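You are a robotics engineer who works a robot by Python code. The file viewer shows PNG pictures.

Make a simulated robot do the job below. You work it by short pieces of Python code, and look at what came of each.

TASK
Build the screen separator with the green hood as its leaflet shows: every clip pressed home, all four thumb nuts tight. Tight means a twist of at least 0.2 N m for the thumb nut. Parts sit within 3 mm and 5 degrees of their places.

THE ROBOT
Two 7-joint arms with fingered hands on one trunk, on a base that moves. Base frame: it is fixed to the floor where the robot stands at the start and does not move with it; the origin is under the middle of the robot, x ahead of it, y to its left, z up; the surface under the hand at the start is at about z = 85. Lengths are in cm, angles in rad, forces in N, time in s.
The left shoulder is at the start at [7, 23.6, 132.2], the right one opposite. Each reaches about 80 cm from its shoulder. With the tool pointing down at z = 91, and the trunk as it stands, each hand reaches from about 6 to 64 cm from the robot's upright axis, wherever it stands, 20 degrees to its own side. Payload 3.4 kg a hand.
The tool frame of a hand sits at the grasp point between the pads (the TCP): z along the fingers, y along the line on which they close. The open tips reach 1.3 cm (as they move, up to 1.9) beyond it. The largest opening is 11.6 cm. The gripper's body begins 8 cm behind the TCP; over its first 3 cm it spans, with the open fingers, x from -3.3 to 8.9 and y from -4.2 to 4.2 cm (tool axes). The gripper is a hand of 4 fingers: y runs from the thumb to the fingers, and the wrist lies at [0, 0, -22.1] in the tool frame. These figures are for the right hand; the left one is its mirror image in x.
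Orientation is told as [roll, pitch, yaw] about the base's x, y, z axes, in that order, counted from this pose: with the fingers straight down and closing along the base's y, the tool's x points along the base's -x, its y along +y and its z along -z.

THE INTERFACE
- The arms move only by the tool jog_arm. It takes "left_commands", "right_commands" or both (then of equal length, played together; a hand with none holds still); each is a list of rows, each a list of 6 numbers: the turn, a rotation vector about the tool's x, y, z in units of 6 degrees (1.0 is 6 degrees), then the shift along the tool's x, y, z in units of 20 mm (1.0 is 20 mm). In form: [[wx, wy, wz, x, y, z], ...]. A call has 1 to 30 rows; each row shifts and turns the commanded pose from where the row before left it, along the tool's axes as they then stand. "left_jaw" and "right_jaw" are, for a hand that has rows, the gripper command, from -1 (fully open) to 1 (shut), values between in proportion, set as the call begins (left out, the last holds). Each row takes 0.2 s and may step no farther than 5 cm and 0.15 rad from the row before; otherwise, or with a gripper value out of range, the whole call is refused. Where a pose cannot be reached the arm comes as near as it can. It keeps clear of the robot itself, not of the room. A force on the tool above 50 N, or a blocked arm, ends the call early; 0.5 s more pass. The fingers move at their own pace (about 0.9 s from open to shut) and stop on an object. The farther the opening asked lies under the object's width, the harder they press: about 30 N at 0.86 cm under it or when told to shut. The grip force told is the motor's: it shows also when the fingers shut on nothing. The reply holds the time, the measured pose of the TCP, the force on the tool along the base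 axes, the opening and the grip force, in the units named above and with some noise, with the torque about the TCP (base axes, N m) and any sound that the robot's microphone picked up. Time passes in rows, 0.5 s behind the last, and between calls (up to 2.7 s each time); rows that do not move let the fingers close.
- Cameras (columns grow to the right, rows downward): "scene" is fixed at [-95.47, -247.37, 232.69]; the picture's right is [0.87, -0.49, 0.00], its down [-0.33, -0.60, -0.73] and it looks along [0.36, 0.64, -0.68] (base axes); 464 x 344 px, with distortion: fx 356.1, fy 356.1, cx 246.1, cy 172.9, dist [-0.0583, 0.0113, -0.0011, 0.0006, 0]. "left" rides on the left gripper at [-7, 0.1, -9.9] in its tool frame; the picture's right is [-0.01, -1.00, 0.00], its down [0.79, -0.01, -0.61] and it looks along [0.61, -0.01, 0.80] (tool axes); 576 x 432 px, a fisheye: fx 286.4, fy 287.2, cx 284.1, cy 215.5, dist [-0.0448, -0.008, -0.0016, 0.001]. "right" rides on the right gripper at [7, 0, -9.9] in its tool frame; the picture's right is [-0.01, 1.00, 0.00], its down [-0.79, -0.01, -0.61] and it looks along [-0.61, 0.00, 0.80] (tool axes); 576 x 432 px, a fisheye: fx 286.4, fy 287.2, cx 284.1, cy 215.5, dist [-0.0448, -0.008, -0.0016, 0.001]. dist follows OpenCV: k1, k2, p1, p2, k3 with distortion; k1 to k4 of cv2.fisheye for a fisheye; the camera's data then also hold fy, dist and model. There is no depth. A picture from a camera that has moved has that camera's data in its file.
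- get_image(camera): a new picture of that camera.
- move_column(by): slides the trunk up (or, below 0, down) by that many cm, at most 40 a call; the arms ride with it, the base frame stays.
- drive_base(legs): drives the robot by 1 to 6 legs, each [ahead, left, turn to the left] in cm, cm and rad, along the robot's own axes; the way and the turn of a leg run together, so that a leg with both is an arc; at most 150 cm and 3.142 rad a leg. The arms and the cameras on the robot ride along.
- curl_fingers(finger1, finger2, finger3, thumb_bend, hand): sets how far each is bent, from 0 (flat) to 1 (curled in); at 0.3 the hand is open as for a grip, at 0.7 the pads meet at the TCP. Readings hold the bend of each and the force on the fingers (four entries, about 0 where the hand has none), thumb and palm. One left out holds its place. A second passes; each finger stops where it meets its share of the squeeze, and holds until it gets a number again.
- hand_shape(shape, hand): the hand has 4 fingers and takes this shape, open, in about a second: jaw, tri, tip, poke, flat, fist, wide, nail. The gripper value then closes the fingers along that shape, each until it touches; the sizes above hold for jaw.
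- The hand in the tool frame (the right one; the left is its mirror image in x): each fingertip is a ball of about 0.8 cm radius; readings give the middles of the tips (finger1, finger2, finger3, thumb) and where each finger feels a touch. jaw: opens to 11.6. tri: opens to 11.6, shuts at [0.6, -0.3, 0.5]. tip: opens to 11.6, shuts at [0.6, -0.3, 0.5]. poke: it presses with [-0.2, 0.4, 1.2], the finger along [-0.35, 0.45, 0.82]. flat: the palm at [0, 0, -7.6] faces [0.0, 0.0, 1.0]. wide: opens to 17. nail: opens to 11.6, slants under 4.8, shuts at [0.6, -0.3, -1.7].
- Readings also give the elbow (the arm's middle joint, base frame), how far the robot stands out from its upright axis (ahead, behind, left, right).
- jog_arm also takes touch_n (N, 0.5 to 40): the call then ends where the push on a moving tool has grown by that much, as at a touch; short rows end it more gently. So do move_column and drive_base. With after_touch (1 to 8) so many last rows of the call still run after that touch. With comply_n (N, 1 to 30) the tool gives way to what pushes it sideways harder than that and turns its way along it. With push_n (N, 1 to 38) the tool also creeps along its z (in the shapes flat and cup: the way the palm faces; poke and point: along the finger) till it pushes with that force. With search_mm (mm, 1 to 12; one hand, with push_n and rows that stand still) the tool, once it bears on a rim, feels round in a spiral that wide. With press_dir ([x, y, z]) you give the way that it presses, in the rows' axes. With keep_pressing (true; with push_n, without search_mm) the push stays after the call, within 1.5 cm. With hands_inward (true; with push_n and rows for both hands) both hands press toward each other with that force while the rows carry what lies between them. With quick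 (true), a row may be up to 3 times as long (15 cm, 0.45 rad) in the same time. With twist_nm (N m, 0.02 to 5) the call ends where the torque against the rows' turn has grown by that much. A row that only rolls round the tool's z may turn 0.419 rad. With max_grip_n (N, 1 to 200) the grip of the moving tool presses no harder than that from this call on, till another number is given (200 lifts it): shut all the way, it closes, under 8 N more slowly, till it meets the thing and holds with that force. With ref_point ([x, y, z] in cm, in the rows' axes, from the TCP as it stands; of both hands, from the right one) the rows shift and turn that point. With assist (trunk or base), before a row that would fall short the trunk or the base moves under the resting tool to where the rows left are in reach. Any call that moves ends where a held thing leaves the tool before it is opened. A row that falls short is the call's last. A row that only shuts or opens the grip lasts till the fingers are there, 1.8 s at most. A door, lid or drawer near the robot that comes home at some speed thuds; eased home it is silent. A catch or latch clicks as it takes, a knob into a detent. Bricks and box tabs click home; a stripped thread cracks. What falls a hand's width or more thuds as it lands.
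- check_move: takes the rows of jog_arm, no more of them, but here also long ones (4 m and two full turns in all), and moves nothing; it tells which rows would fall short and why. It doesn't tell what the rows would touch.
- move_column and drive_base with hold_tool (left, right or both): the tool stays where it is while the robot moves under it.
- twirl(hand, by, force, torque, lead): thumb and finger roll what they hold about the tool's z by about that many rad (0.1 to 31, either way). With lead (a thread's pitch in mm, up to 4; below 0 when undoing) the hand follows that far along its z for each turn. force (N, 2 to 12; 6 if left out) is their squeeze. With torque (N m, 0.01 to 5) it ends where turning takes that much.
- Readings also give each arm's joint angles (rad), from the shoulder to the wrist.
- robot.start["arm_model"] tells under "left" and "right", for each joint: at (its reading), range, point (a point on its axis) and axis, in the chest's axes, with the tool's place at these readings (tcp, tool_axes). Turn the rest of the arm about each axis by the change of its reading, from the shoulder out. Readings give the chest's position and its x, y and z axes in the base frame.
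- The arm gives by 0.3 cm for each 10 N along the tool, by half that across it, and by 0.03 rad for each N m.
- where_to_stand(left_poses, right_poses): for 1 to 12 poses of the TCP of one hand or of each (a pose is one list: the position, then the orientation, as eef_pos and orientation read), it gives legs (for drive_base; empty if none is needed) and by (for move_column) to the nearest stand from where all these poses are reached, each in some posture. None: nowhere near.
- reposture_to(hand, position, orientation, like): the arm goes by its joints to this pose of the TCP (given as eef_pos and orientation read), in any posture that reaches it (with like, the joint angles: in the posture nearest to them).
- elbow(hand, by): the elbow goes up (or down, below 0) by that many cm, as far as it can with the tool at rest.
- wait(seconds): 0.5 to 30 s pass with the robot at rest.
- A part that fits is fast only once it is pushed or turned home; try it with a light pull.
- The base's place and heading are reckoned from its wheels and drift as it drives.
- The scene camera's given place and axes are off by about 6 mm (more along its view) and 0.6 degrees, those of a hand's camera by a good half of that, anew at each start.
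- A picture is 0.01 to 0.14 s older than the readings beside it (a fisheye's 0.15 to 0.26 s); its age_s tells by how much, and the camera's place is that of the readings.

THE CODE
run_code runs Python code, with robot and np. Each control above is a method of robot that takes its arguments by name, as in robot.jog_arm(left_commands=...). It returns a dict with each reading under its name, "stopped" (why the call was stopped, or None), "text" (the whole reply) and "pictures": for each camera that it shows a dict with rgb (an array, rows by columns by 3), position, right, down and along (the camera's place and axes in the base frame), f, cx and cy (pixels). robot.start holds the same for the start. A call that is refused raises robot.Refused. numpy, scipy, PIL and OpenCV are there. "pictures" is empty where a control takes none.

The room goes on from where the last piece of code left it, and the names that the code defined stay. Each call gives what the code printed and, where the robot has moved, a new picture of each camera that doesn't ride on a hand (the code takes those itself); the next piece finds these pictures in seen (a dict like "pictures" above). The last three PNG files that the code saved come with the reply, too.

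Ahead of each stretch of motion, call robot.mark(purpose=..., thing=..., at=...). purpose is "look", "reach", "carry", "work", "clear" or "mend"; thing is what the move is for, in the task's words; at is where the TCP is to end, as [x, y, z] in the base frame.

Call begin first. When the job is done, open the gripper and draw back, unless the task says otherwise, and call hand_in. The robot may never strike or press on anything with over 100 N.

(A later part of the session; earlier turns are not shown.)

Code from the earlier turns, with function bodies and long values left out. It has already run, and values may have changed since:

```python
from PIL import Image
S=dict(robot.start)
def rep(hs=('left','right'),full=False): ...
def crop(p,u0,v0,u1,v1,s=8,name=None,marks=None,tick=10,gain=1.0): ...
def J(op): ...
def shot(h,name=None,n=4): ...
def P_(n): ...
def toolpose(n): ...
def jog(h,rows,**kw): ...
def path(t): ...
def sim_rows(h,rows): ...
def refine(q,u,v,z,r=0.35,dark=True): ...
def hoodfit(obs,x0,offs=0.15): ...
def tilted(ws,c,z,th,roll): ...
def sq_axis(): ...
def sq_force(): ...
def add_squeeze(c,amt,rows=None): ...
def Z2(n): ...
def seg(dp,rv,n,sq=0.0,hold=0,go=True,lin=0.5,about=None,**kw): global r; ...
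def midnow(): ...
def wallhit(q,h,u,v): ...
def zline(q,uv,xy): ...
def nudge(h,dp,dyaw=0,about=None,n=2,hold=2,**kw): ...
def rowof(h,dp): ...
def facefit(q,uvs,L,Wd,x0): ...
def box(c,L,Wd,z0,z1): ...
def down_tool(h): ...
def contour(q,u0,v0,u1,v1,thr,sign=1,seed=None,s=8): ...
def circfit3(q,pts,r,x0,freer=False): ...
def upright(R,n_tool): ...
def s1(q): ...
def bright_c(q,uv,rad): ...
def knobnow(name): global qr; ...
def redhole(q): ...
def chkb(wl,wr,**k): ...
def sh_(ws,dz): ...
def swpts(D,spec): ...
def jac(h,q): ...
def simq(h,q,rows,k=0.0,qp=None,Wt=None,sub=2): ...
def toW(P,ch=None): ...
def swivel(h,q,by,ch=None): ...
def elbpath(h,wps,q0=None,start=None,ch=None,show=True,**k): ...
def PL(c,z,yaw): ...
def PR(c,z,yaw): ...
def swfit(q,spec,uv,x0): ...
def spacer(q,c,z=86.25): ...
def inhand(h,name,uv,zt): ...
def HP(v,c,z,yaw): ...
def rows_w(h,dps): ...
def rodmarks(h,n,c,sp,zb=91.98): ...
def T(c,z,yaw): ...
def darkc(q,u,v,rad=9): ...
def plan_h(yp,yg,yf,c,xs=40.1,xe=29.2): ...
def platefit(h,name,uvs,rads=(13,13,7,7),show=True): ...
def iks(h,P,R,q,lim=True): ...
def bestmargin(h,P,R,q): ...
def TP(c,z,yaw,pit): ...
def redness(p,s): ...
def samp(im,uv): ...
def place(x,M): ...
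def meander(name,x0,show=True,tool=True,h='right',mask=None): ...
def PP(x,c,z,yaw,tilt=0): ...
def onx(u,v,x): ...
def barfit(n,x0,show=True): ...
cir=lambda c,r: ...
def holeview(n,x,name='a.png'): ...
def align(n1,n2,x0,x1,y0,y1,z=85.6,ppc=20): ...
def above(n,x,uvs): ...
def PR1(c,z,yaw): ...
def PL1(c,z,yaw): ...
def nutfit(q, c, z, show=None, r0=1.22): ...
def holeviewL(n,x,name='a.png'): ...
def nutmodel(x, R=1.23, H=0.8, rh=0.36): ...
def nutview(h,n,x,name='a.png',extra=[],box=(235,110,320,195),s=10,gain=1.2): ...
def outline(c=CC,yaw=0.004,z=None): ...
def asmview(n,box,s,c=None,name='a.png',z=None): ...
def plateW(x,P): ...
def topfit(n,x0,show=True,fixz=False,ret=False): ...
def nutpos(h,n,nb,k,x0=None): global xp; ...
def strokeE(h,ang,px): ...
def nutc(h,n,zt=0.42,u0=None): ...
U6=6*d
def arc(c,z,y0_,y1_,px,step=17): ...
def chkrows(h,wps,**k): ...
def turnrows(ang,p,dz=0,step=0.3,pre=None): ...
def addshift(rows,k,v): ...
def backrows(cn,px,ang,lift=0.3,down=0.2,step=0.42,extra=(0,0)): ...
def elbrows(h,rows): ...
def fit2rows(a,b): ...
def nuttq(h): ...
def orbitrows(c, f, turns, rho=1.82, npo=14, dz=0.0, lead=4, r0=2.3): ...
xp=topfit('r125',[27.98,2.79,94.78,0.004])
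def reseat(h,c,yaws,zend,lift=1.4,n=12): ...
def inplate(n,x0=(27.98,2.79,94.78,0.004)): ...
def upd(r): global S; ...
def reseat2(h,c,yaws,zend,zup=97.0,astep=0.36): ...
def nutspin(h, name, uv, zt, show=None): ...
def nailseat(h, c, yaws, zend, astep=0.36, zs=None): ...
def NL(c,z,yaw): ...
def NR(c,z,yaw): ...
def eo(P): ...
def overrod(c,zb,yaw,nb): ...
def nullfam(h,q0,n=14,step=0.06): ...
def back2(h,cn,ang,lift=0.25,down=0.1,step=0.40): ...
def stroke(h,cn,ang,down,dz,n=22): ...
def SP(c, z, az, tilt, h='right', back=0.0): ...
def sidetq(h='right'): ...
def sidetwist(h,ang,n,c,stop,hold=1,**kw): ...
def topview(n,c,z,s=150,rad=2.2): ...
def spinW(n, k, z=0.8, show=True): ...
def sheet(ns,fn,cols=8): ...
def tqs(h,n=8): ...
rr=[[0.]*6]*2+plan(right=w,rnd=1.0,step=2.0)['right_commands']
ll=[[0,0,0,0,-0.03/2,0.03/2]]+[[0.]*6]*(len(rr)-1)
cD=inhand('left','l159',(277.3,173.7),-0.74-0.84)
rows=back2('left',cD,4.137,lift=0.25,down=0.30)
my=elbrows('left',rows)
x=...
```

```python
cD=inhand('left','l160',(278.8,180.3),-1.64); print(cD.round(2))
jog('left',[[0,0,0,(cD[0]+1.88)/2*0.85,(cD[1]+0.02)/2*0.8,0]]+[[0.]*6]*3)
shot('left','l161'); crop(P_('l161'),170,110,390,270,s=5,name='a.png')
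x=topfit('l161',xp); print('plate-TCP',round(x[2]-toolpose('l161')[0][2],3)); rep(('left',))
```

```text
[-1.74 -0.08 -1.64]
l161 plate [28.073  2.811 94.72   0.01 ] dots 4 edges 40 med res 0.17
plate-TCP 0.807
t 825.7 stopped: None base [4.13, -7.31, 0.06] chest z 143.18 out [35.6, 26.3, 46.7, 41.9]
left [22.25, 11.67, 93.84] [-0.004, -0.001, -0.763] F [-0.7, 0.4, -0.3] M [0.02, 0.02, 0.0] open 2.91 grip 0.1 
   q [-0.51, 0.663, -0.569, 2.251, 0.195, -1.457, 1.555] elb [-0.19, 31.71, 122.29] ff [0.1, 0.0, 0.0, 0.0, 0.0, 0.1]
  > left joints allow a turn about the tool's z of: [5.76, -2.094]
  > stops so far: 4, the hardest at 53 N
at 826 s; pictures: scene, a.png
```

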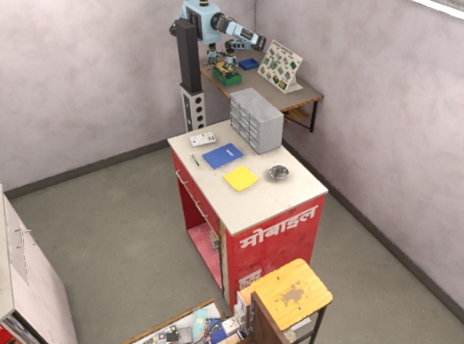

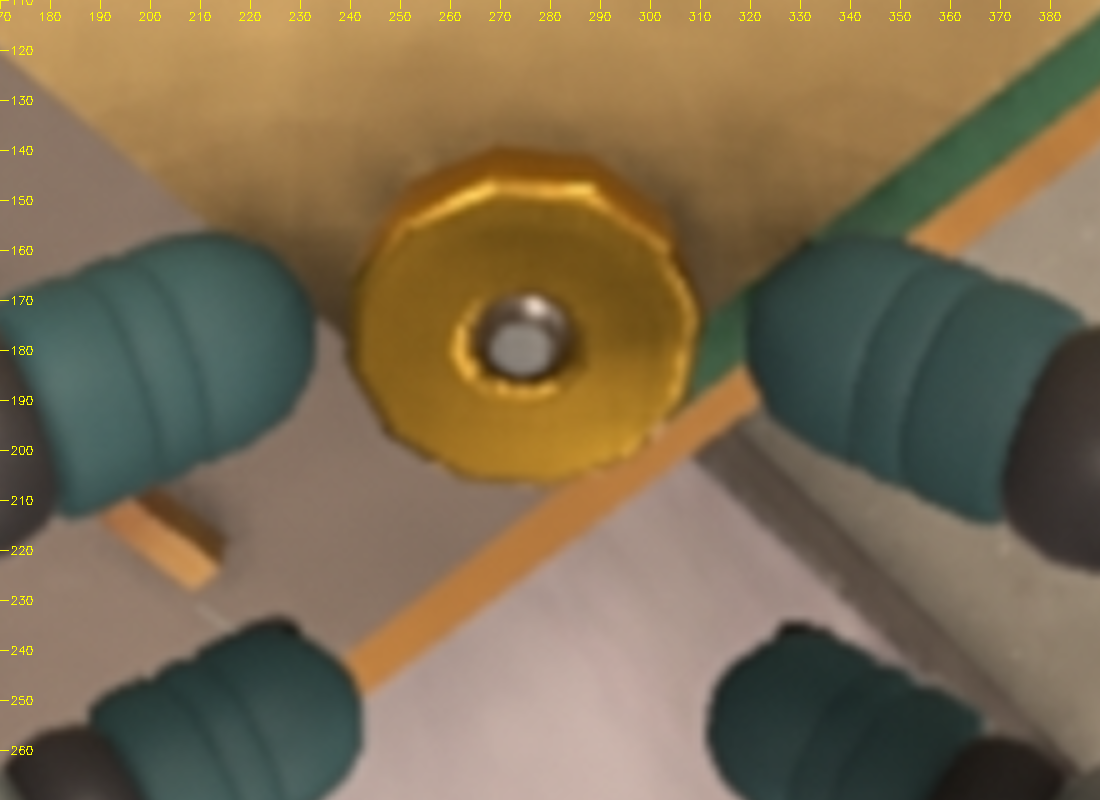

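```python
robot.mark(purpose='work',thing='thumb nut',at=[22.25,11.7,93.82])
jog('left',[[0.]*6,[0,0,0,0,0,0.06/2]]+[[0.]*6]*3,left_jaw=1,max_grip_n=10)
rep(('left',)); print(S['left_fingertips'],S['left_mean force'],nuttq('left'))
F=np.array(S['left_force'])
if S['left_gripper_force']>8 and np.linalg.norm(F[:2])<3.5:
    jog('left',[[0,0,0,0,0,0.03/2]]+[[0.]*6]*3,left_jaw=1,max_grip_n=20)
    rep(('left',)); print(S['left_fingertips'],S['left_mean force'],nuttq('left'))
shot('left','l162'); crop(P_('l162'),170,110,390,270,s=5,name='a.png')
x=topfit('l162',xp); print('plate-TCP',round(x[2]-toolpose('l162')[0][2],3))
```

```text
t 827.8 stopped: None base [4.13, -7.31, 0.06] chest z 143.18 out [35.6, 26.3, 46.7, 41.9]
left [22.11, 11.8, 93.87] [-0.006, -0.001, -0.763] F [-0.1, 0.4, 1.2] M [0.03, 0.0, -0.01] open 0.93 grip 10.4 
   q [-0.511, 0.663, -0.569, 2.248, 0.195, -1.454, 1.555] elb [-0.23, 31.66, 122.35] ff [7.9, 0.0, 0.0, 0.0, 7.7, 0.0]
  > left_touch: [[-1.87, 1.31, -1.78], -, -, [-1.92, -0.97, -1.72]]
  > left joints allow a turn about the tool's z of: [5.76, -2.094]
  > stops so far: 4, the hardest at 53 N
[[-1.92, 1.64, -1.86], [1.93, 0.5, -1.89], [1.93, -0.54, -1.89], [-1.86, -1.42, -1.83]] [0.16, 0.57, 1.23] -0.014
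t 828.7 stopped: None base [4.13, -7.31, 0.06] chest z 143.18 out [35.6, 26.3, 46.7, 41.8]
left [22.15, 11.83, 93.83] [-0.006, -0.001, -0.763] F [0.9, 1.1, 0.2] M [0.03, 0.02, 0.03] open 0.77 grip 20.0 
   q [-0.51, 0.663, -0.569, 2.246, 0.195, -1.454, 1.555] elb [0.02, 31.69, 122.22] ff [16.6, 0.0, 0.1, 0.0, 15.5, 0.1]
  > left_touch: [[-1.88, 1.26, -1.82], -, -, [-1.93, -1.1, -1.94]]
  > left joints allow a turn about the tool's z of: [5.76, -2.094]
  > stops so far: 4, the hardest at 53 N
[[-1.93, 1.44, -1.97], [1.85, 0.45, -1.89], [1.86, -0.42, -1.9], [-1.88, -1.27, -1.83]] [0.97, 0.56, 0.06] 0.004
l162 plate [28.026  2.95  94.77   0.008] dots 4 edges 35 med res 0.15
plate-TCP 0.974
at 829 s; pictures: scene, a.png
```

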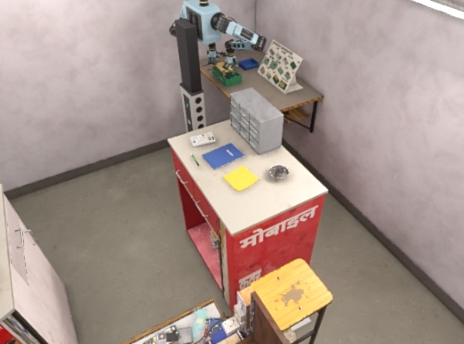

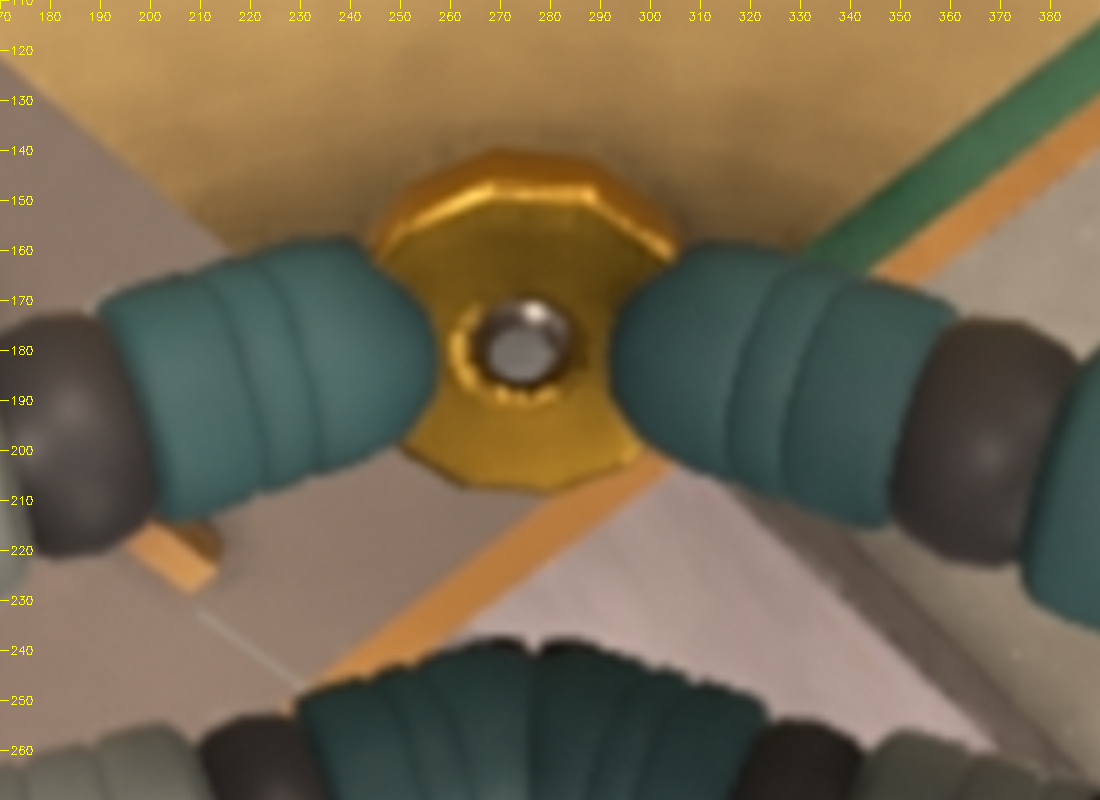

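```python
cnl=[-1.9,0.08,-1.9]
rows=[[0,0,0.06/U6,0,0,0]]*5+[[0.]*6]
jog('left',rows,ref_point=cnl,twist_nm=0.36)
rep(('left',)); print(S['left_fingertips'],nuttq('left'))
tqs('left',2)
shot('left','l163')
ims=[crop(P_(n),205,125,345,235,s=5) for n in ('l162','l163')]
Image.fromarray(np.hstack(ims)).save('a.png')
x=topfit('l163',xp); print('plate-TCP',round(x[2]-toolpose('l163')[0][2],3)); print(S['left_touch'],S['left_fingertips'])
```

```text
t 830.3 stopped: None base [4.13, -7.31, 0.06] chest z 143.19 out [35.6, 26.3, 48.3, 41.9]
left [22.67, 12.07, 93.88] [-0.001, -0.004, -1.057] F [0.0, -1.9, 1.0] M [-0.02, 0.07, 0.13] open 0.77 grip 19.6 
   q [-0.443, 0.742, -0.628, 2.246, 0.25, -1.433, 1.328] elb [1.74, 33.46, 122.68] ff [16.9, 0.0, 0.0, 0.0, 20.8, 0.0]
  > left_touch: [[-1.96, 1.18, -1.82], -, -, [-1.76, -1.15, -1.65]]
  > left joints allow a turn about the tool's z of: [5.411, -2.443]
  > stops so far: 4, the hardest at 53 N
[[-1.84, 1.37, -1.75], [1.85, 0.45, -1.89], [1.86, -0.42, -1.9], [-1.88, -1.27, -1.83]] 0.147
tq [np.float64(0.182), np.float64(0.145)] mean 0.163 F [ 0.6 -1.5  2.4] sd [0.  0.8 0.8] grip 17.1 [21.3, 0.1, 0.0, 0.1, 21.3, 0.0]
l163 plate [28.089  2.78  94.698  0.012] dots 4 edges 30 med res 0.32
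plate-TCP 0.831
[[-2.08, 1.22, -1.63], None, None, [-1.82, -1.1, -1.68]] [[-1.91, 1.42, -1.88], [1.85, 0.45, -1.89], [1.86, -0.42, -1.9], [-1.88, -1.27, -1.83]]
at 831 s; pictures: scene, a.png
```

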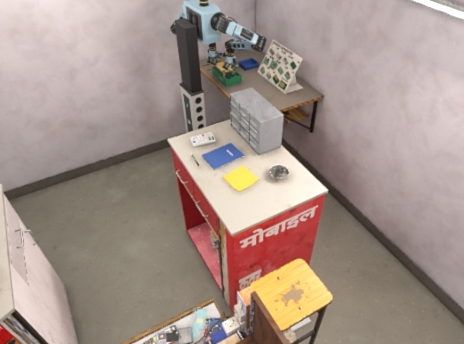

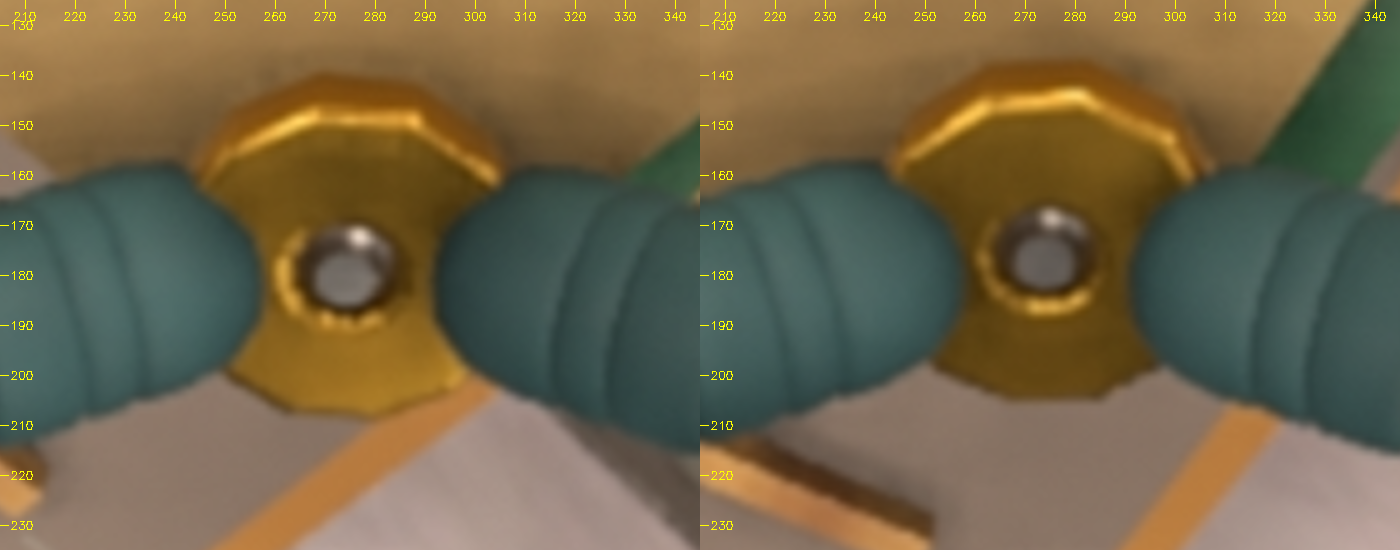

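```python
jog('left',[[0,0,0,0,0,0.13/2]]*2+[[0.]*6]*3)
rep(('left',)); print(S['left_fingertips'],S['left_mean force'],nuttq('left'))
shot('left','l164')
ims=[crop(P_(n),205,125,345,235,s=5) for n in ('l163','l164')]
Image.fromarray(np.hstack(ims)).save('a.png')
x=topfit('l164',xp); print('plate-TCP',round(x[2]-toolpose('l164')[0][2],3))
```

```text
t 832.9 stopped: None base [4.13, -7.31, 0.06] chest z 143.19 out [35.5, 26.3, 48.3, 41.9]
left [22.59, 12.16, 93.8] [-0.003, -0.006, -1.064] F [0.3, -0.7, 8.0] M [-0.23, 0.07, 0.15] open 0.86 grip 11.8 
   q [-0.442, 0.742, -0.628, 2.239, 0.25, -1.426, 1.325] elb [1.74, 33.46, 122.68] ff [8.8, 0.0, 0.0, 0.0, 4.7, 0.1]
  > left_touch: [[-1.91, 1.25, -1.86], -, -, [-1.9, -1.11, -2.02]]
  > left joints allow a turn about the tool's z of: [5.411, -2.443]
  > stops so far: 4, the hardest at 53 N
[[-1.93, 1.51, -1.94], [1.87, 0.49, -1.85], [1.87, -0.51, -1.77], [-1.88, -1.44, -2.04]] [-0.11, -0.62, 6.59] 0.151
l164 plate [28.069  2.871 94.739  0.007] dots 4 edges 32 med res 0.37
plate-TCP 0.995
at 833 s; pictures: scene, a.png
```

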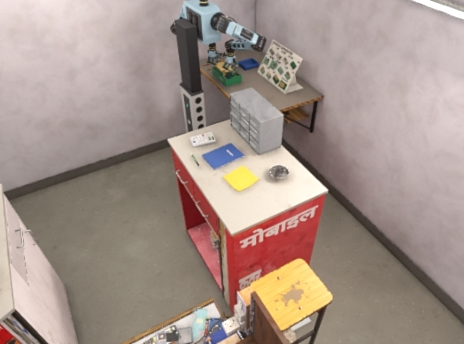

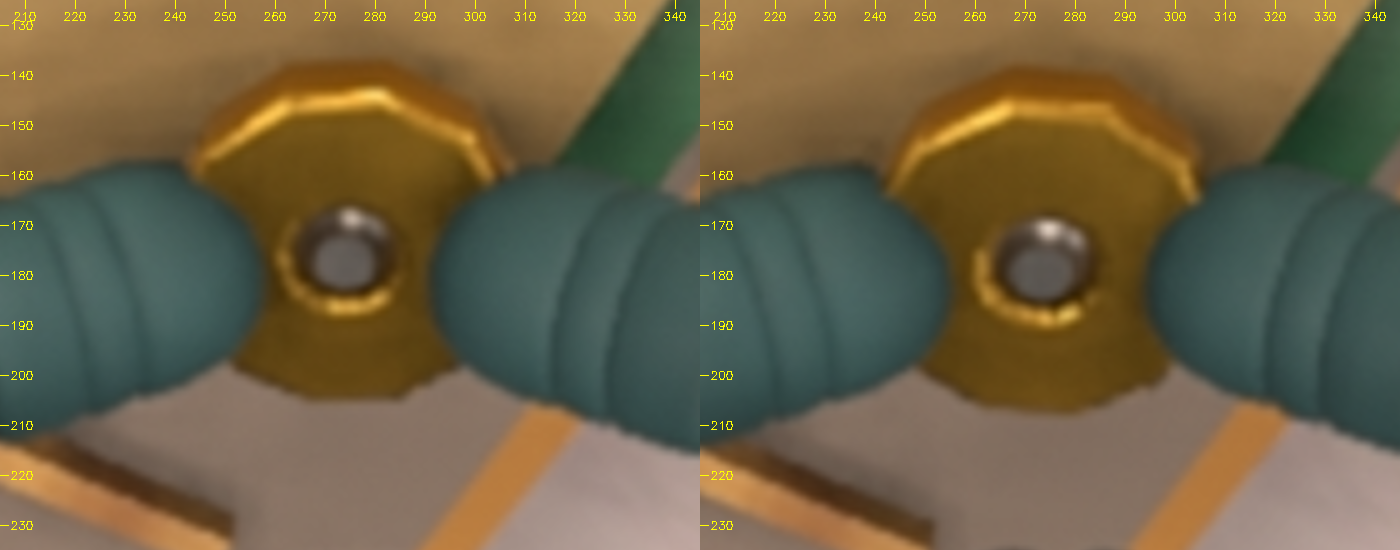

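```python
cnl=[-1.9,0.08,-1.9]
jog('left',[[0.]*6]*2+[[0,0,0.06/U6,0,0,0]]*5+[[0.]*6]*3,ref_point=cnl,twist_nm=1.3,left_jaw=1,max_grip_n=20)
rep(('left',)); print(S['left_fingertips'],S['left_mean force'],nuttq('left'))
shot('left','l165')
ims=[crop(P_(n),205,125,345,235,s=5) for n in ('l164','l165')]
Image.fromarray(np.hstack(ims)).save('a.png')
x=topfit('l165',xp); print('plate-TCP',round(x[2]-toolpose('l165')[0][2],3))
```

```text
t 835.5 stopped: None base [4.13, -7.31, 0.06] chest z 143.19 out [35.4, 26.3, 49.5, 41.9]
left [22.97, 12.1, 94.26] [-0.009, -0.01, -1.364] F [-1.9, 0.7, 17.8] M [-0.3, 0.07, 0.01] open 0.76 grip 4.8 
   q [-0.361, 0.806, -0.693, 2.246, 0.314, -1.422, 1.08] elb [3.31, 34.69, 123.26] ff [11.5, 0.0, 0.0, 0.1, 21.0, 0.0]
  > left_touch: [[-1.88, 1.49, -1.44], -, -, [-1.84, -0.89, -1.56]]
  > left joints allow a turn about the tool's z of: [5.061, -2.793]
  > stops so far: 4, the hardest at 53 N
[[-1.85, 1.65, -1.73], [1.87, 0.49, -1.85], [1.91, -0.44, -1.95], [-1.89, -1.21, -2.12]] [-2.05, 0.05, 13.83] 0.042
l165 plate [28.116  2.773 94.628  0.003] dots 10 edges 29 med res 0.15
plate-TCP 0.486
at 836 s; pictures: scene, a.png
```

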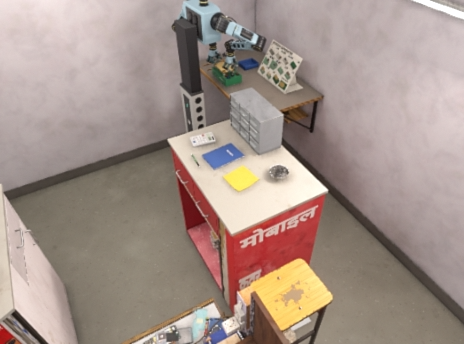

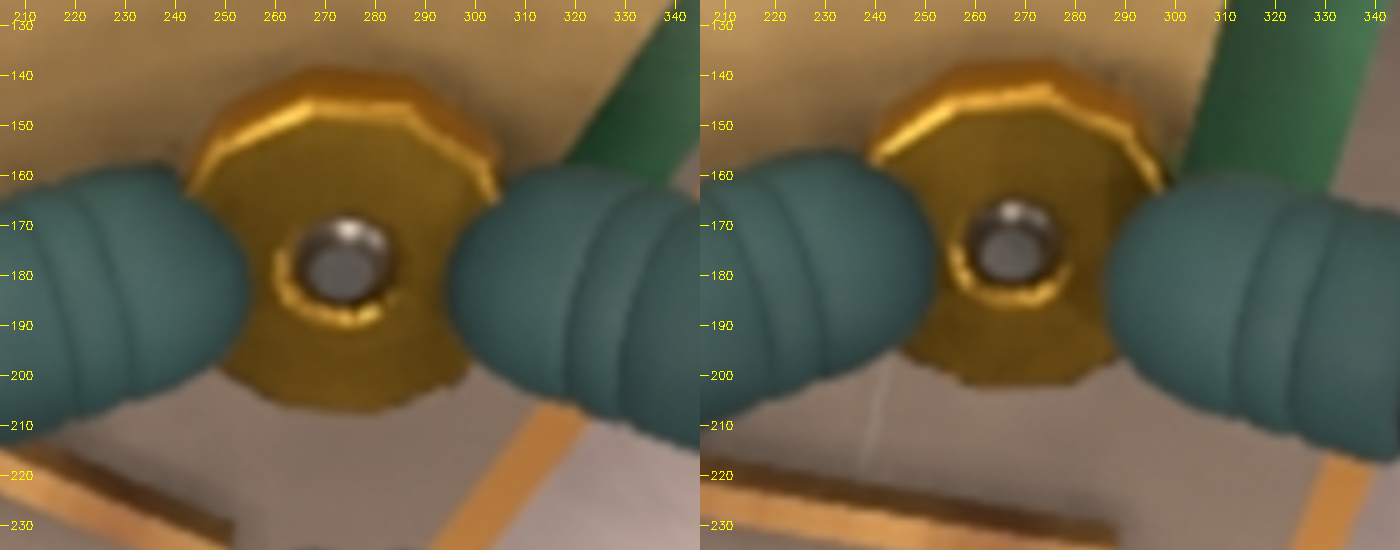

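```python
robot.mark(purpose='mend',thing='thumb nut',at=[22.75,12.1,93.9])
rows=[[0,0,0,0,0.06/2,-0.45/2],[0.]*6]+turnrows(-0.235,[-1.9,0],step=0.12)+[[0,0,0,0,0,0.08/2]]+[[0.]*6]*3
jog('left',rows,left_jaw=J(2.8),max_grip_n=10)
rep(('left',)); print(S['left_fingertips'],S['left_mean force'])
shot('left','l166'); crop(P_('l166'),170,110,390,270,s=5,name='a.png')
x=topfit('l166',xp); print('plate-TCP',round(x[2]-toolpose('l166')[0][2],3))
```

```text
t 837.6 stopped: None base [4.13, -7.31, 0.06] chest z 143.18 out [35.6, 26.3, 48.8, 41.8]
left [22.64, 12.13, 93.99] [-0.006, -0.001, -1.131] F [-0.5, 0.1, 0.7] M [-0.02, 0.01, 0.01] open 2.74 grip 0.1 
   q [-0.41, 0.766, -0.653, 2.248, 0.272, -1.436, 1.279] elb [2.7, 34.12, 123.18] ff [0.0, 0.0, 0.0, 0.0, 0.1, 0.0]
  > left joints allow a turn about the tool's z of: [5.411, -2.618]
  > stops so far: 4, the hardest at 53 N
[[-1.9, 2.12, -1.79], [1.96, 2.2, -1.73], [1.95, -2.22, -1.74], [-1.75, -2.19, -1.71]] [-0.12, -0.12, -0.58]
l166 plate [27.994  2.762 94.667  0.01 ] dots 5 edges 33 med res 0.38
plate-TCP 0.685
at 838 s; pictures: scene, a.png
```

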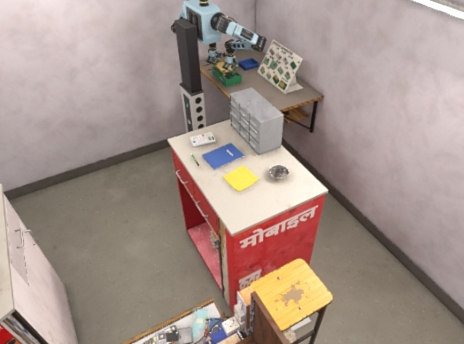

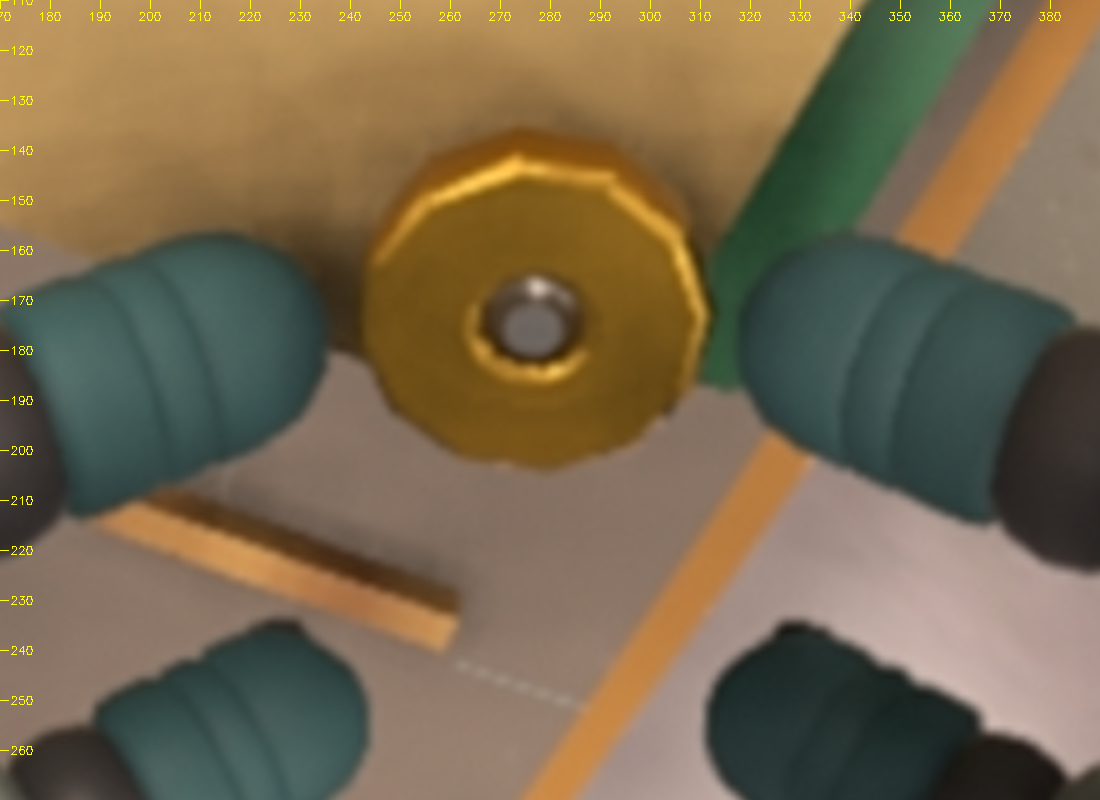

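```python
print(inhand('left','l166',(276.8,174.3),-1.515).round(2))
robot.mark(purpose='work',thing='thumb nut',at=[22.65,12.1,93.82])
jog('left',[[0,0,0,0,0,0.15/2]]); print(S['left_force'],S['left_eef_pos'])
jog('left',[[0.]*6,[0,0,0,0,0,0.05/2]]+[[0.]*6]*3,left_jaw=1,max_grip_n=10)
rep(('left',)); print(S['left_fingertips'],S['left_mean force'],nuttq('left'))
F=np.array(S['left_force'])
if S['left_gripper_force']>8 and np.linalg.norm(F[:2])<3.5:
    jog('left',[[0,0,0,0,0,0.03/2]]+[[0.]*6]*3,left_jaw=1,max_grip_n=20)
    rep(('left',)); print(S['left_fingertips'],S['left_mean force'],nuttq('left'))
shot('left','l167'); crop(P_('l167'),170,110,390,270,s=5,name='a.png')
x=topfit('l167',xp); print('plate-TCP',round(x[2]-toolpose('l167')[0][2],3))
```

```text
[-1.91 -0.01 -1.52]
[0.8, 0.4, 0.7] [22.65, 12.19, 93.93]
t 840.8 stopped: None base [4.13, -7.31, 0.06] chest z 143.1 out [35.6, 26.3, 48.7, 41.9]
left [22.87, 12.19, 93.91] [-0.004, -0.002, -1.134] F [0.0, -0.1, 8.4] M [-0.09, -0.14, -0.16] open 0.81 grip 9.8 
   q [-0.408, 0.766, -0.654, 2.239, 0.272, -1.428, 1.274] elb [2.36, 34.0, 123.17] ff [5.5, 0.0, 0.0, 0.0, 7.7, 0.0]
  > left_touch: [[-1.92, 1.11, -1.94], -, -, [-1.91, -1.17, -1.79]]
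  > left joints allow a turn about the tool's z of: [5.236, -2.618]
  > stops so far: 4, the hardest at 53 N
[[-1.82, 1.46, -1.87], [1.92, 0.47, -1.84], [1.92, -0.42, -1.87], [-1.89, -1.39, -1.81]] [-0.12, -0.47, 3.01] -0.159
t 841.8 stopped: None base [4.13, -7.31, 0.06] chest z 143.1 out [35.6, 26.3, 48.8, 41.9]
left [22.75, 12.36, 93.76] [-0.005, -0.002, -1.132] F [1.0, -0.2, 1.2] M [0.05, 0.01, 0.01] open 0.74 grip 19.5 
   q [-0.41, 0.764, -0.656, 2.239, 0.271, -1.428, 1.276] elb [2.47, 33.65, 122.98] ff [16.7, 0.0, 0.0, 0.0, 16.4, 0.0]
  > left_touch: [[-1.86, 1.2, -1.86], -, -, [-1.95, -1.21, -1.97]]
  > left joints allow a turn about the tool's z of: [5.411, -2.618]
  > stops so far: 4, the hardest at 53 N
[[-1.84, 1.28, -1.86], [1.88, 0.42, -1.87], [1.92, -0.42, -1.87], [-1.87, -1.33, -1.87]] [-0.84, -1.21, 1.15] -0.005
l167 plate [28.096  2.875 94.689  0.009] dots 5 edges 31 med res 0.36
plate-TCP 0.971
at 842 s; pictures: scene, a.png
```

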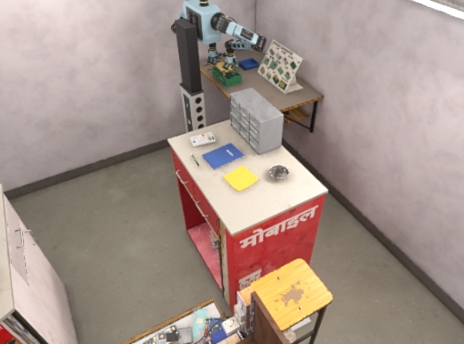

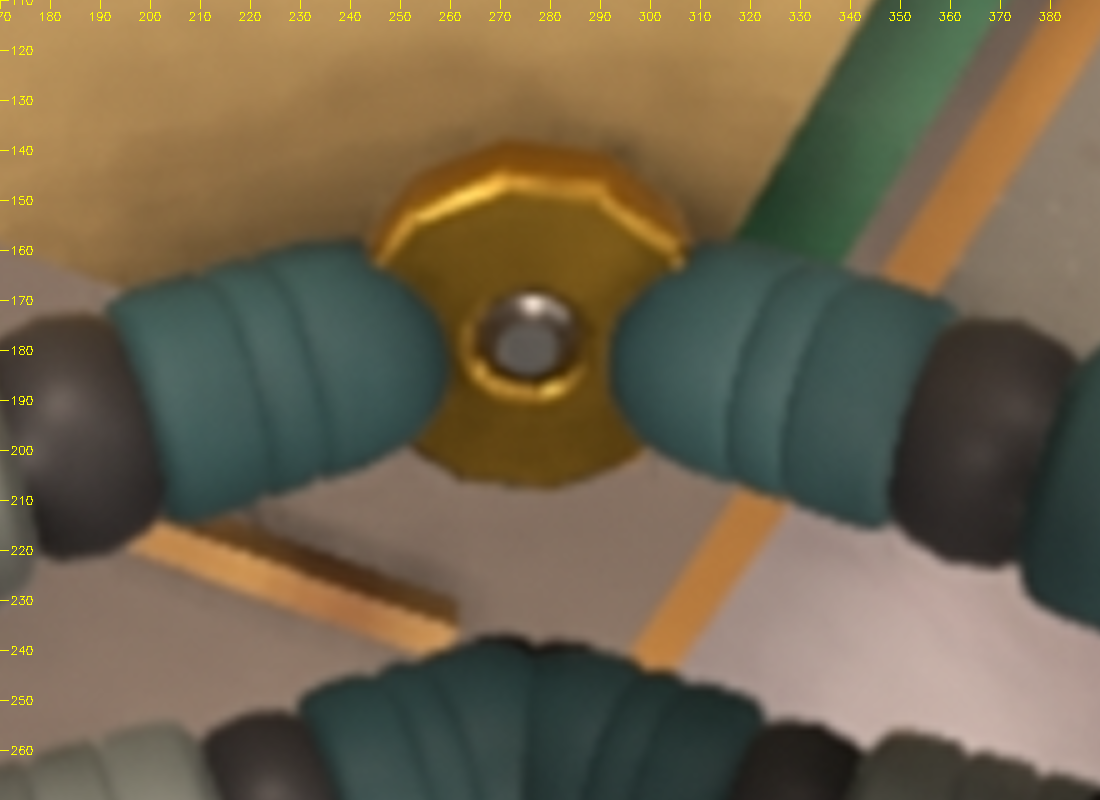

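```python
cnl=[-1.89,0.02,-1.9]
jog('left',[[0,0,0,0,0,0.12/2]]+[[0,0,0.05/U6,0,0,0.01/2]]*4+[[0.]*6]*3,ref_point=cnl,twist_nm=1.3)
rep(('left',)); print(S['left_fingertips'],S['left_mean force'],nuttq('left'))
shot('left','l168')
ims=[crop(P_(n),205,125,345,235,s=5) for n in ('l167','l168')]
Image.fromarray(np.hstack(ims)).save('a.png')
x=topfit('l168',xp); print('plate-TCP',round(x[2]-toolpose('l168')[0][2],3))
```

```text
t 843.6 stopped: None base [4.13, -7.31, 0.06] chest z 143.08 out [35.5, 26.3, 49.4, 41.9]
left [23.06, 12.47, 93.81] [-0.001, -0.001, -1.325] F [-1.4, -0.6, 10.2] M [-0.2, -0.03, 0.09] open 0.77 grip 18.8 
   q [-0.363, 0.805, -0.696, 2.238, 0.3, -1.415, 1.122] elb [3.04, 34.86, 123.58] ff [19.7, 0.0, 0.0, 0.1, 40.5, 0.0]
  > left_touch: [[-1.85, 1.28, -1.81], -, -, [-1.8, -1.04, -1.68]]
  > left joints allow a turn about the tool's z of: [5.061, -2.793]
  > stops so far: 4, the hardest at 53 N
[[-1.89, 1.45, -1.84], [1.88, 0.42, -1.87], [1.87, -0.33, -2.0], [-1.9, -1.21, -2.11]] [-2.06, -1.93, 10.13] 0.118
l168 plate [28.081  2.817 94.619  0.002] dots 10 edges 27 med res 0.11
plate-TCP 0.823
at 844 s; pictures: scene, a.png
```

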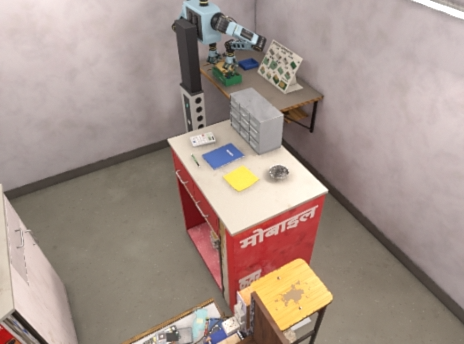

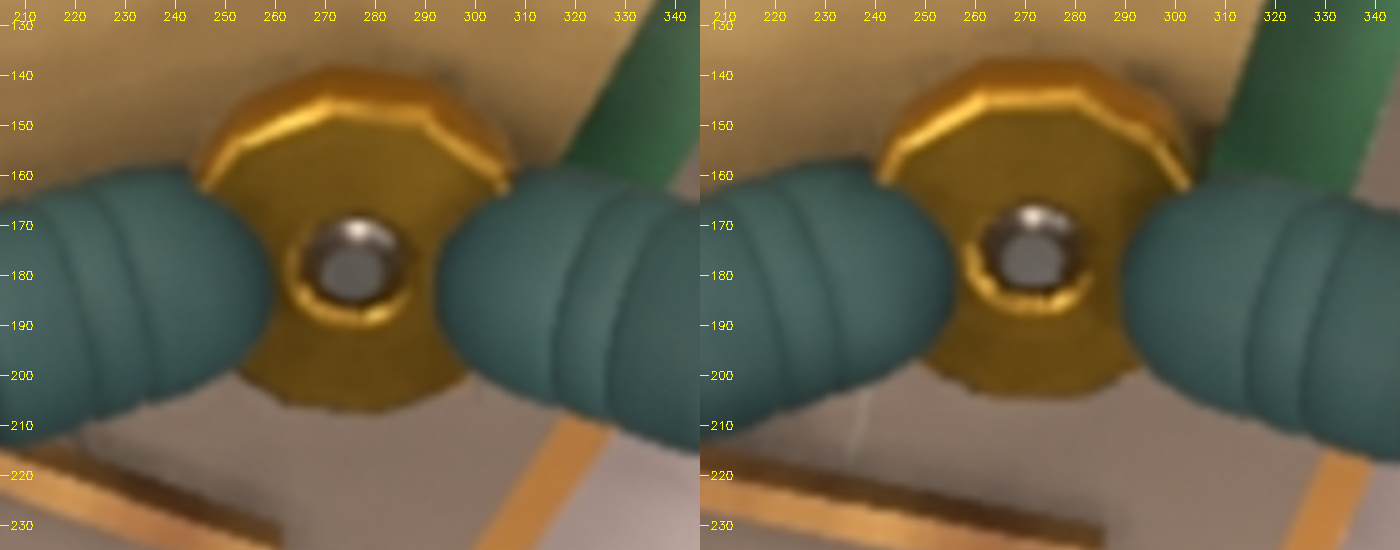

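```python
rows=[[0,0,0,0,0,-0.45/2],[0.]*6]+turnrows(-1.705,[-1.9,0.02],step=0.36)+[[0,0,0,0,0,0.14/2]]+[[0.]*6]*3
my=elbrows('left',rows)
robot.mark(purpose='mend',thing='thumb nut',at=[21.8,9.7,93.9])
jog('left',rows,left_jaw=J(2.9),max_grip_n=10,quick=True)
rep(('left',)); print(S['left_fingertips'],S['left_mean force'])
shot('left','l169'); crop(P_('l169'),170,110,390,270,s=5,name='a.png')
x=topfit('l169',xp); print('plate-TCP',round(x[2]-toolpose('l169')[0][2],3))
```

```text
elbow max y 34.8 end [ -6.   21.8 120.9] [-0.7   0.26 -0.38  2.25 -0.05 -1.51  2.35]
t 846.1 stopped: None base [4.13, -7.31, 0.06] chest z 143.08 out [35.6, 26.3, 36.2, 41.9]
left [21.81, 9.8, 93.77] [-0.007, 0.0, 0.374] F [0.5, -0.4, 1.8] M [0.07, -0.01, -0.03] open 2.93 grip 0.0 
   q [-0.709, 0.267, -0.375, 2.244, -0.049, -1.489, 2.346] elb [-5.91, 21.98, 121.31] ff [0.0, 0.1, 0.0, 0.2, 0.1, 0.1]
  > left joints allow a turn about the tool's z of: [6.283, -1.047]
  > stops so far: 4, the hardest at 53 N
[[-1.88, 2.17, -1.85], [1.92, 2.22, -1.79], [1.89, -2.25, -1.74], [-1.79, -2.15, -1.75]] [0.41, -0.58, 3.67]
l169 plate [28.126  2.818 94.538  0.002] dots 43 edges 33 med res 0.17
plate-TCP 0.84
at 846 s; pictures: scene, a.png
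```

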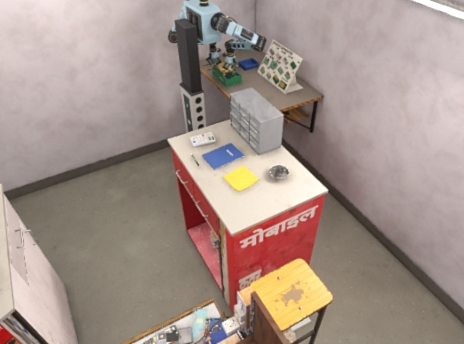

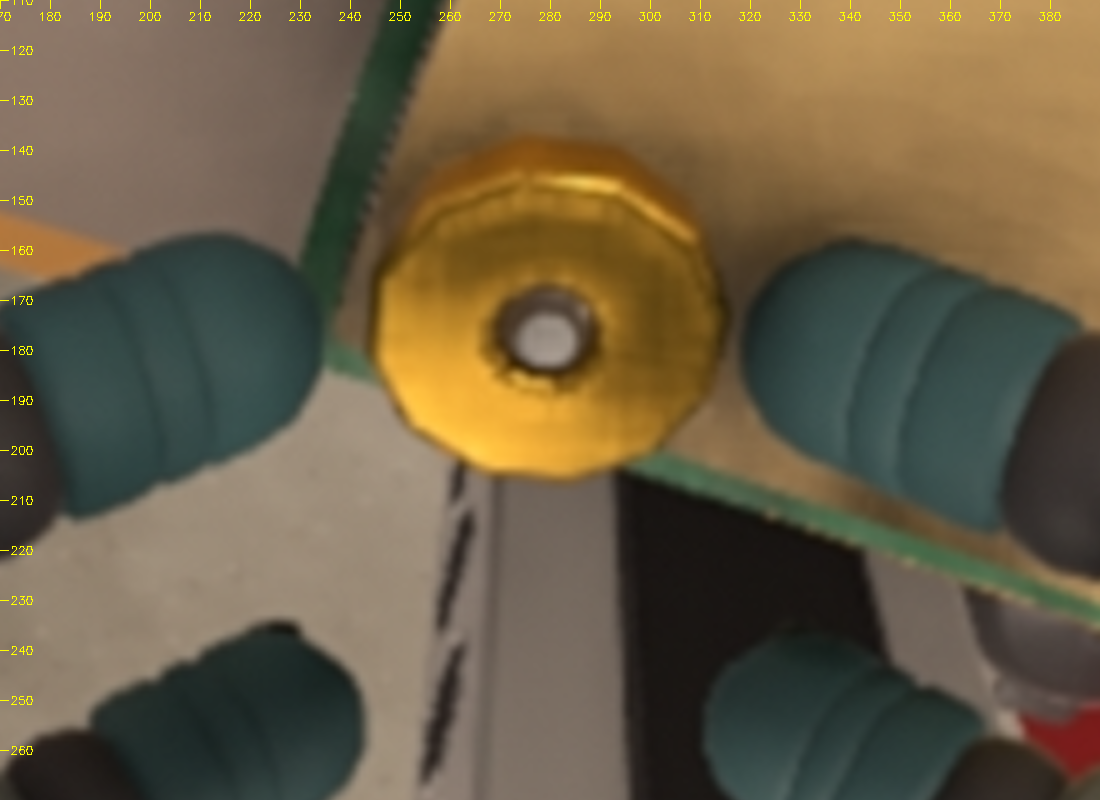

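```python
print(inhand('left','l169',(279.7,176.3),-1.67).round(2))
robot.mark(purpose='work',thing='thumb nut',at=[21.8,9.75,93.75])
jog('left',[[0,0,0,-0.02/2,-0.06/2,-0.05/2]]); print(S['left_force'],S['left_eef_pos'])
jog('left',[[0.]*6]*5,left_jaw=1,max_grip_n=10)
rep(('left',)); print(S['left_fingertips'],S['left_mean force'],nuttq('left'))
F=np.array(S['left_force'])
if S['left_gripper_force']>8 and np.linalg.norm(F[:2])<3.5:
    jog('left',[[0,0,0,0,0,0.08/2]]*2+[[0.]*6]*3,left_jaw=1,max_grip_n=20)
    rep(('left',)); print(S['left_fingertips'],S['left_mean force'],nuttq('left'))
shot('left','l170'); crop(P_('l170'),170,110,390,270,s=5,name='a.png')
x=topfit('l170',xp); print('plate-TCP',round(x[2]-toolpose('l170')[0][2],3))
```

```text
[-1.92 -0.11 -1.67]
[-0.7, -0.8, 1.7] [21.83, 9.83, 93.79]
t 848.6 stopped: None base [4.13, -7.31, 0.06] chest z 143.07 out [35.6, 26.3, 36.2, 41.9]
left [21.73, 9.88, 93.72] [-0.006, 0.003, 0.371] F [-0.8, -1.7, 0.0] M [0.04, 0.01, -0.05] open 0.93 grip 10.1 
   q [-0.705, 0.265, -0.377, 2.241, -0.049, -1.494, 2.342] elb [-5.91, 21.66, 121.17] ff [5.4, 0.0, 0.0, 0.1, 6.3, 0.0]
  > left_touch: [[-1.93, 1.08, -1.95], -, -, [-1.81, -1.2, -1.94]]
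  > left joints allow a turn about the tool's z of: [6.283, -1.047]
  > stops so far: 4, the hardest at 53 N
[[-1.94, 1.46, -2.05], [1.87, 0.59, -1.87], [1.97, -0.16, -1.88], [-1.8, -1.44, -1.91]] [0.61, -1.7, 2.47] -0.026
t 849.7 stopped: None base [4.13, -7.31, 0.06] chest z 143.07 out [35.5, 26.3, 36.1, 41.9]
left [21.77, 9.72, 93.68] [-0.005, 0.0, 0.373] F [-2.0, -0.2, 2.0] M [0.02, -0.07, -0.01] open 0.8 grip 20.4 
   q [-0.703, 0.264, -0.379, 2.238, -0.051, -1.492, 2.344] elb [-5.96, 21.78, 120.89] ff [16.6, 0.0, 0.0, 0.0, 16.5, 0.0]
  > left_touch: [[-1.92, 1.12, -2.0], -, -, [-1.75, -1.25, -1.89]]
  > left joints allow a turn about the tool's z of: [6.283, -1.047]
  > stops so far: 4, the hardest at 53 N
[[-1.88, 1.31, -1.96], [1.9, 0.53, -1.91], [1.97, -0.16, -1.88], [-1.8, -1.35, -1.89]] [-1.41, -0.77, 1.44] -0.02
l170 plate [28.05   2.769 94.641  0.004] dots 45 edges 27 med res 0.19
plate-TCP 0.973
at 850 s; pictures: scene, a.png
```

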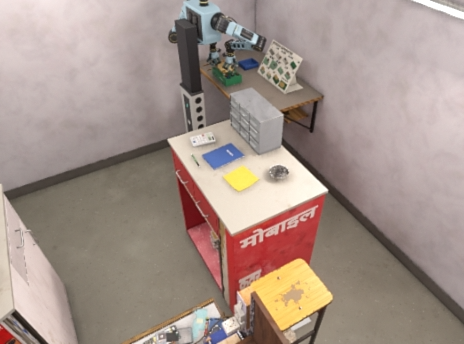

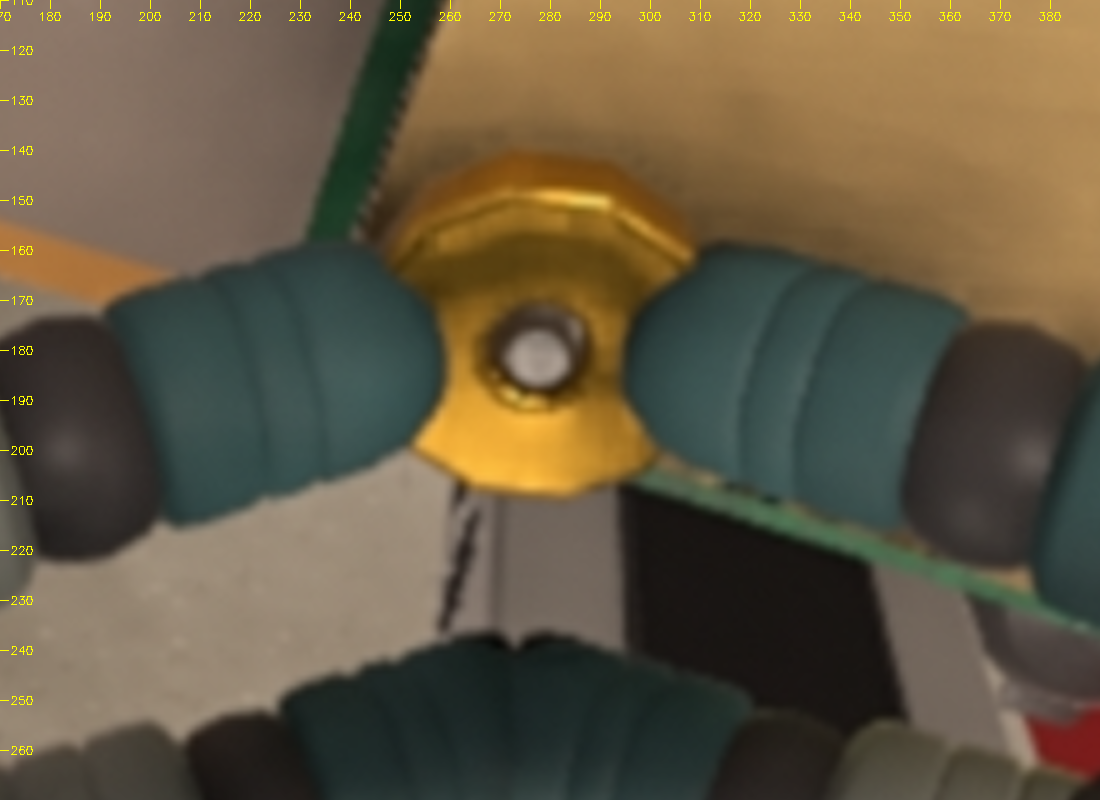

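```python
cnl=[-1.87,-0.03,-1.9]
jog('left',[[0,0,0.05/U6,0,0,0.025/2]]*3+[[0.]*6]*3,ref_point=cnl,twist_nm=1.3)
rep(('left',)); print(S['left_fingertips'],S['left_mean force'],nuttq('left'))
shot('left','l171')
ims=[crop(P_(n),205,125,345,235,s=5) for n in ('l170','l171')]
Image.fromarray(np.hstack(ims)).save('a.png')
x=topfit('l171',xp); print('plate-TCP',round(x[2]-toolpose('l171')[0][2],3))
```

```text
t 851.0 stopped: None base [4.14, -7.31, 0.06] chest z 143.07 out [35.6, 26.3, 37.6, 41.9]
left [21.91, 10.1, 93.63] [0.003, 0.0, 0.227] F [1.4, -2.5, 1.3] M [0.07, 0.0, -0.02] open 0.8 grip 20.1 
   q [-0.682, 0.316, -0.401, 2.234, -0.028, -1.494, 2.244] elb [-5.45, 23.04, 120.76] ff [0.1, 0.0, 0.0, 0.1, 0.0, 0.1]
  > left joints allow a turn about the tool's z of: [6.283, -1.047]
  > stops so far: 4, the hardest at 53 N
[[-1.88, 1.31, -1.96], [1.86, 0.59, -1.79], [1.97, -0.16, -1.88], [-1.86, -1.33, -2.0]] [-0.17, -1.88, 1.78] 0.031
l171 plate [28.157  2.82  94.627  0.002] dots 45 edges 18 med res 0.16
plate-TCP 1.056
at 851 s; pictures: scene, a.png
```

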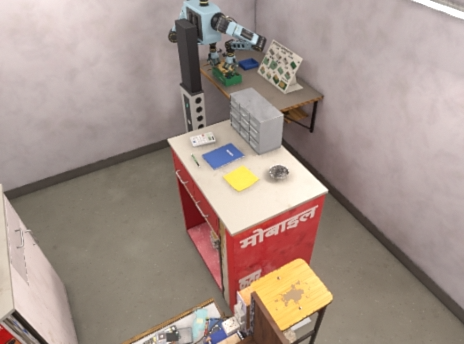

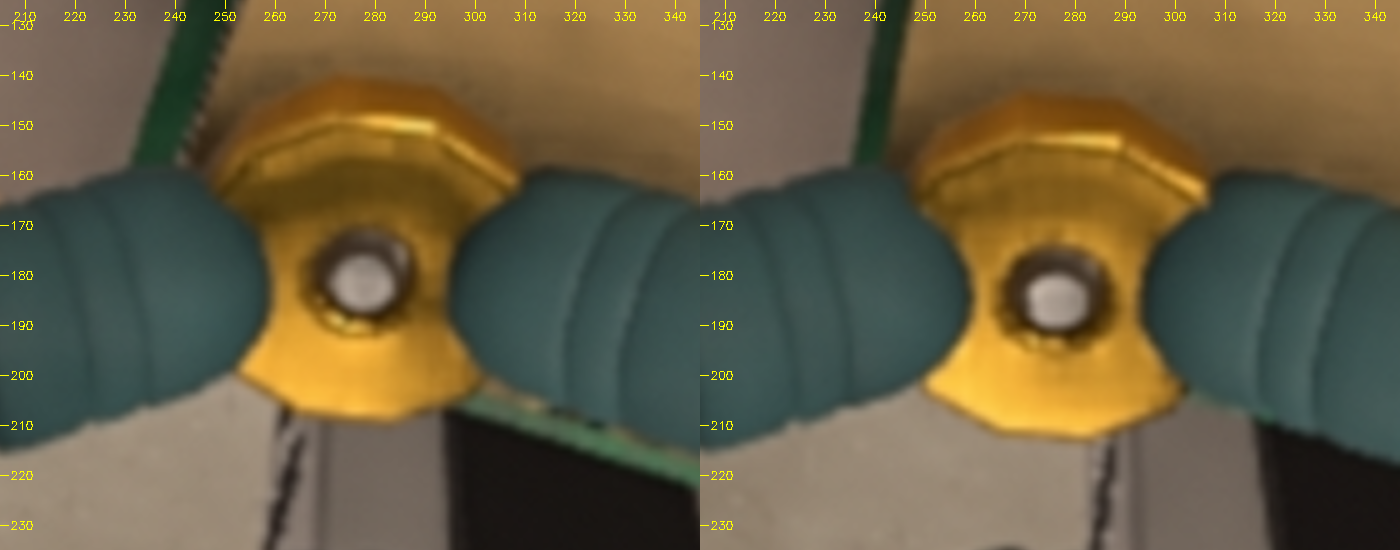

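```python
cnl=[-1.85,0.0,-1.9]
jog('left',[[0,0,0.05/U6,0,0,0.0]]*4+[[0.]*6]*3,ref_point=cnl,twist_nm=1.3)
rep(('left',)); print(S['left_fingertips'],S['left_mean force'],nuttq('left'))
shot('left','l172')
ims=[crop(P_(n),205,125,345,235,s=5) for n in ('l171','l172')]
Image.fromarray(np.hstack(ims)).save('a.png')
x=topfit('l172',xp); print('plate-TCP',round(x[2]-toolpose('l172')[0][2],3))
```

```text
t 852.5 stopped: None base [4.13, -7.31, 0.06] chest z 143.28 out [35.5, 26.3, 40.1, 41.9]
left [21.7, 10.55, 93.74] [0.001, -0.002, 0.03] F [-1.7, -1.7, 3.3] M [0.0, -0.12, 0.14] open 0.75 grip 20.0 
   q [-0.653, 0.403, -0.436, 2.241, 0.026, -1.489, 2.126] elb [-4.43, 25.5, 121.25] ff [17.9, 0.1, 0.1, 0.0, 22.1, 0.0]
  > left_touch: [[-1.89, 1.15, -1.87], -, -, [-1.81, -1.24, -1.79]]
  > left joints allow a turn about the tool's z of: [6.283, -1.396]
  > stops so far: 4, the hardest at 53 N
[[-1.91, 1.42, -1.83], [1.92, 0.46, -1.8], [1.97, -0.16, -1.88], [-1.86, -1.33, -2.0]] [-0.95, -2.0, 3.91] 0.17
l172 plate [28.077  2.864 94.62   0.003] dots 42 edges 25 med res 0.15
plate-TCP 0.886
at 853 s; pictures: scene, a.png
```

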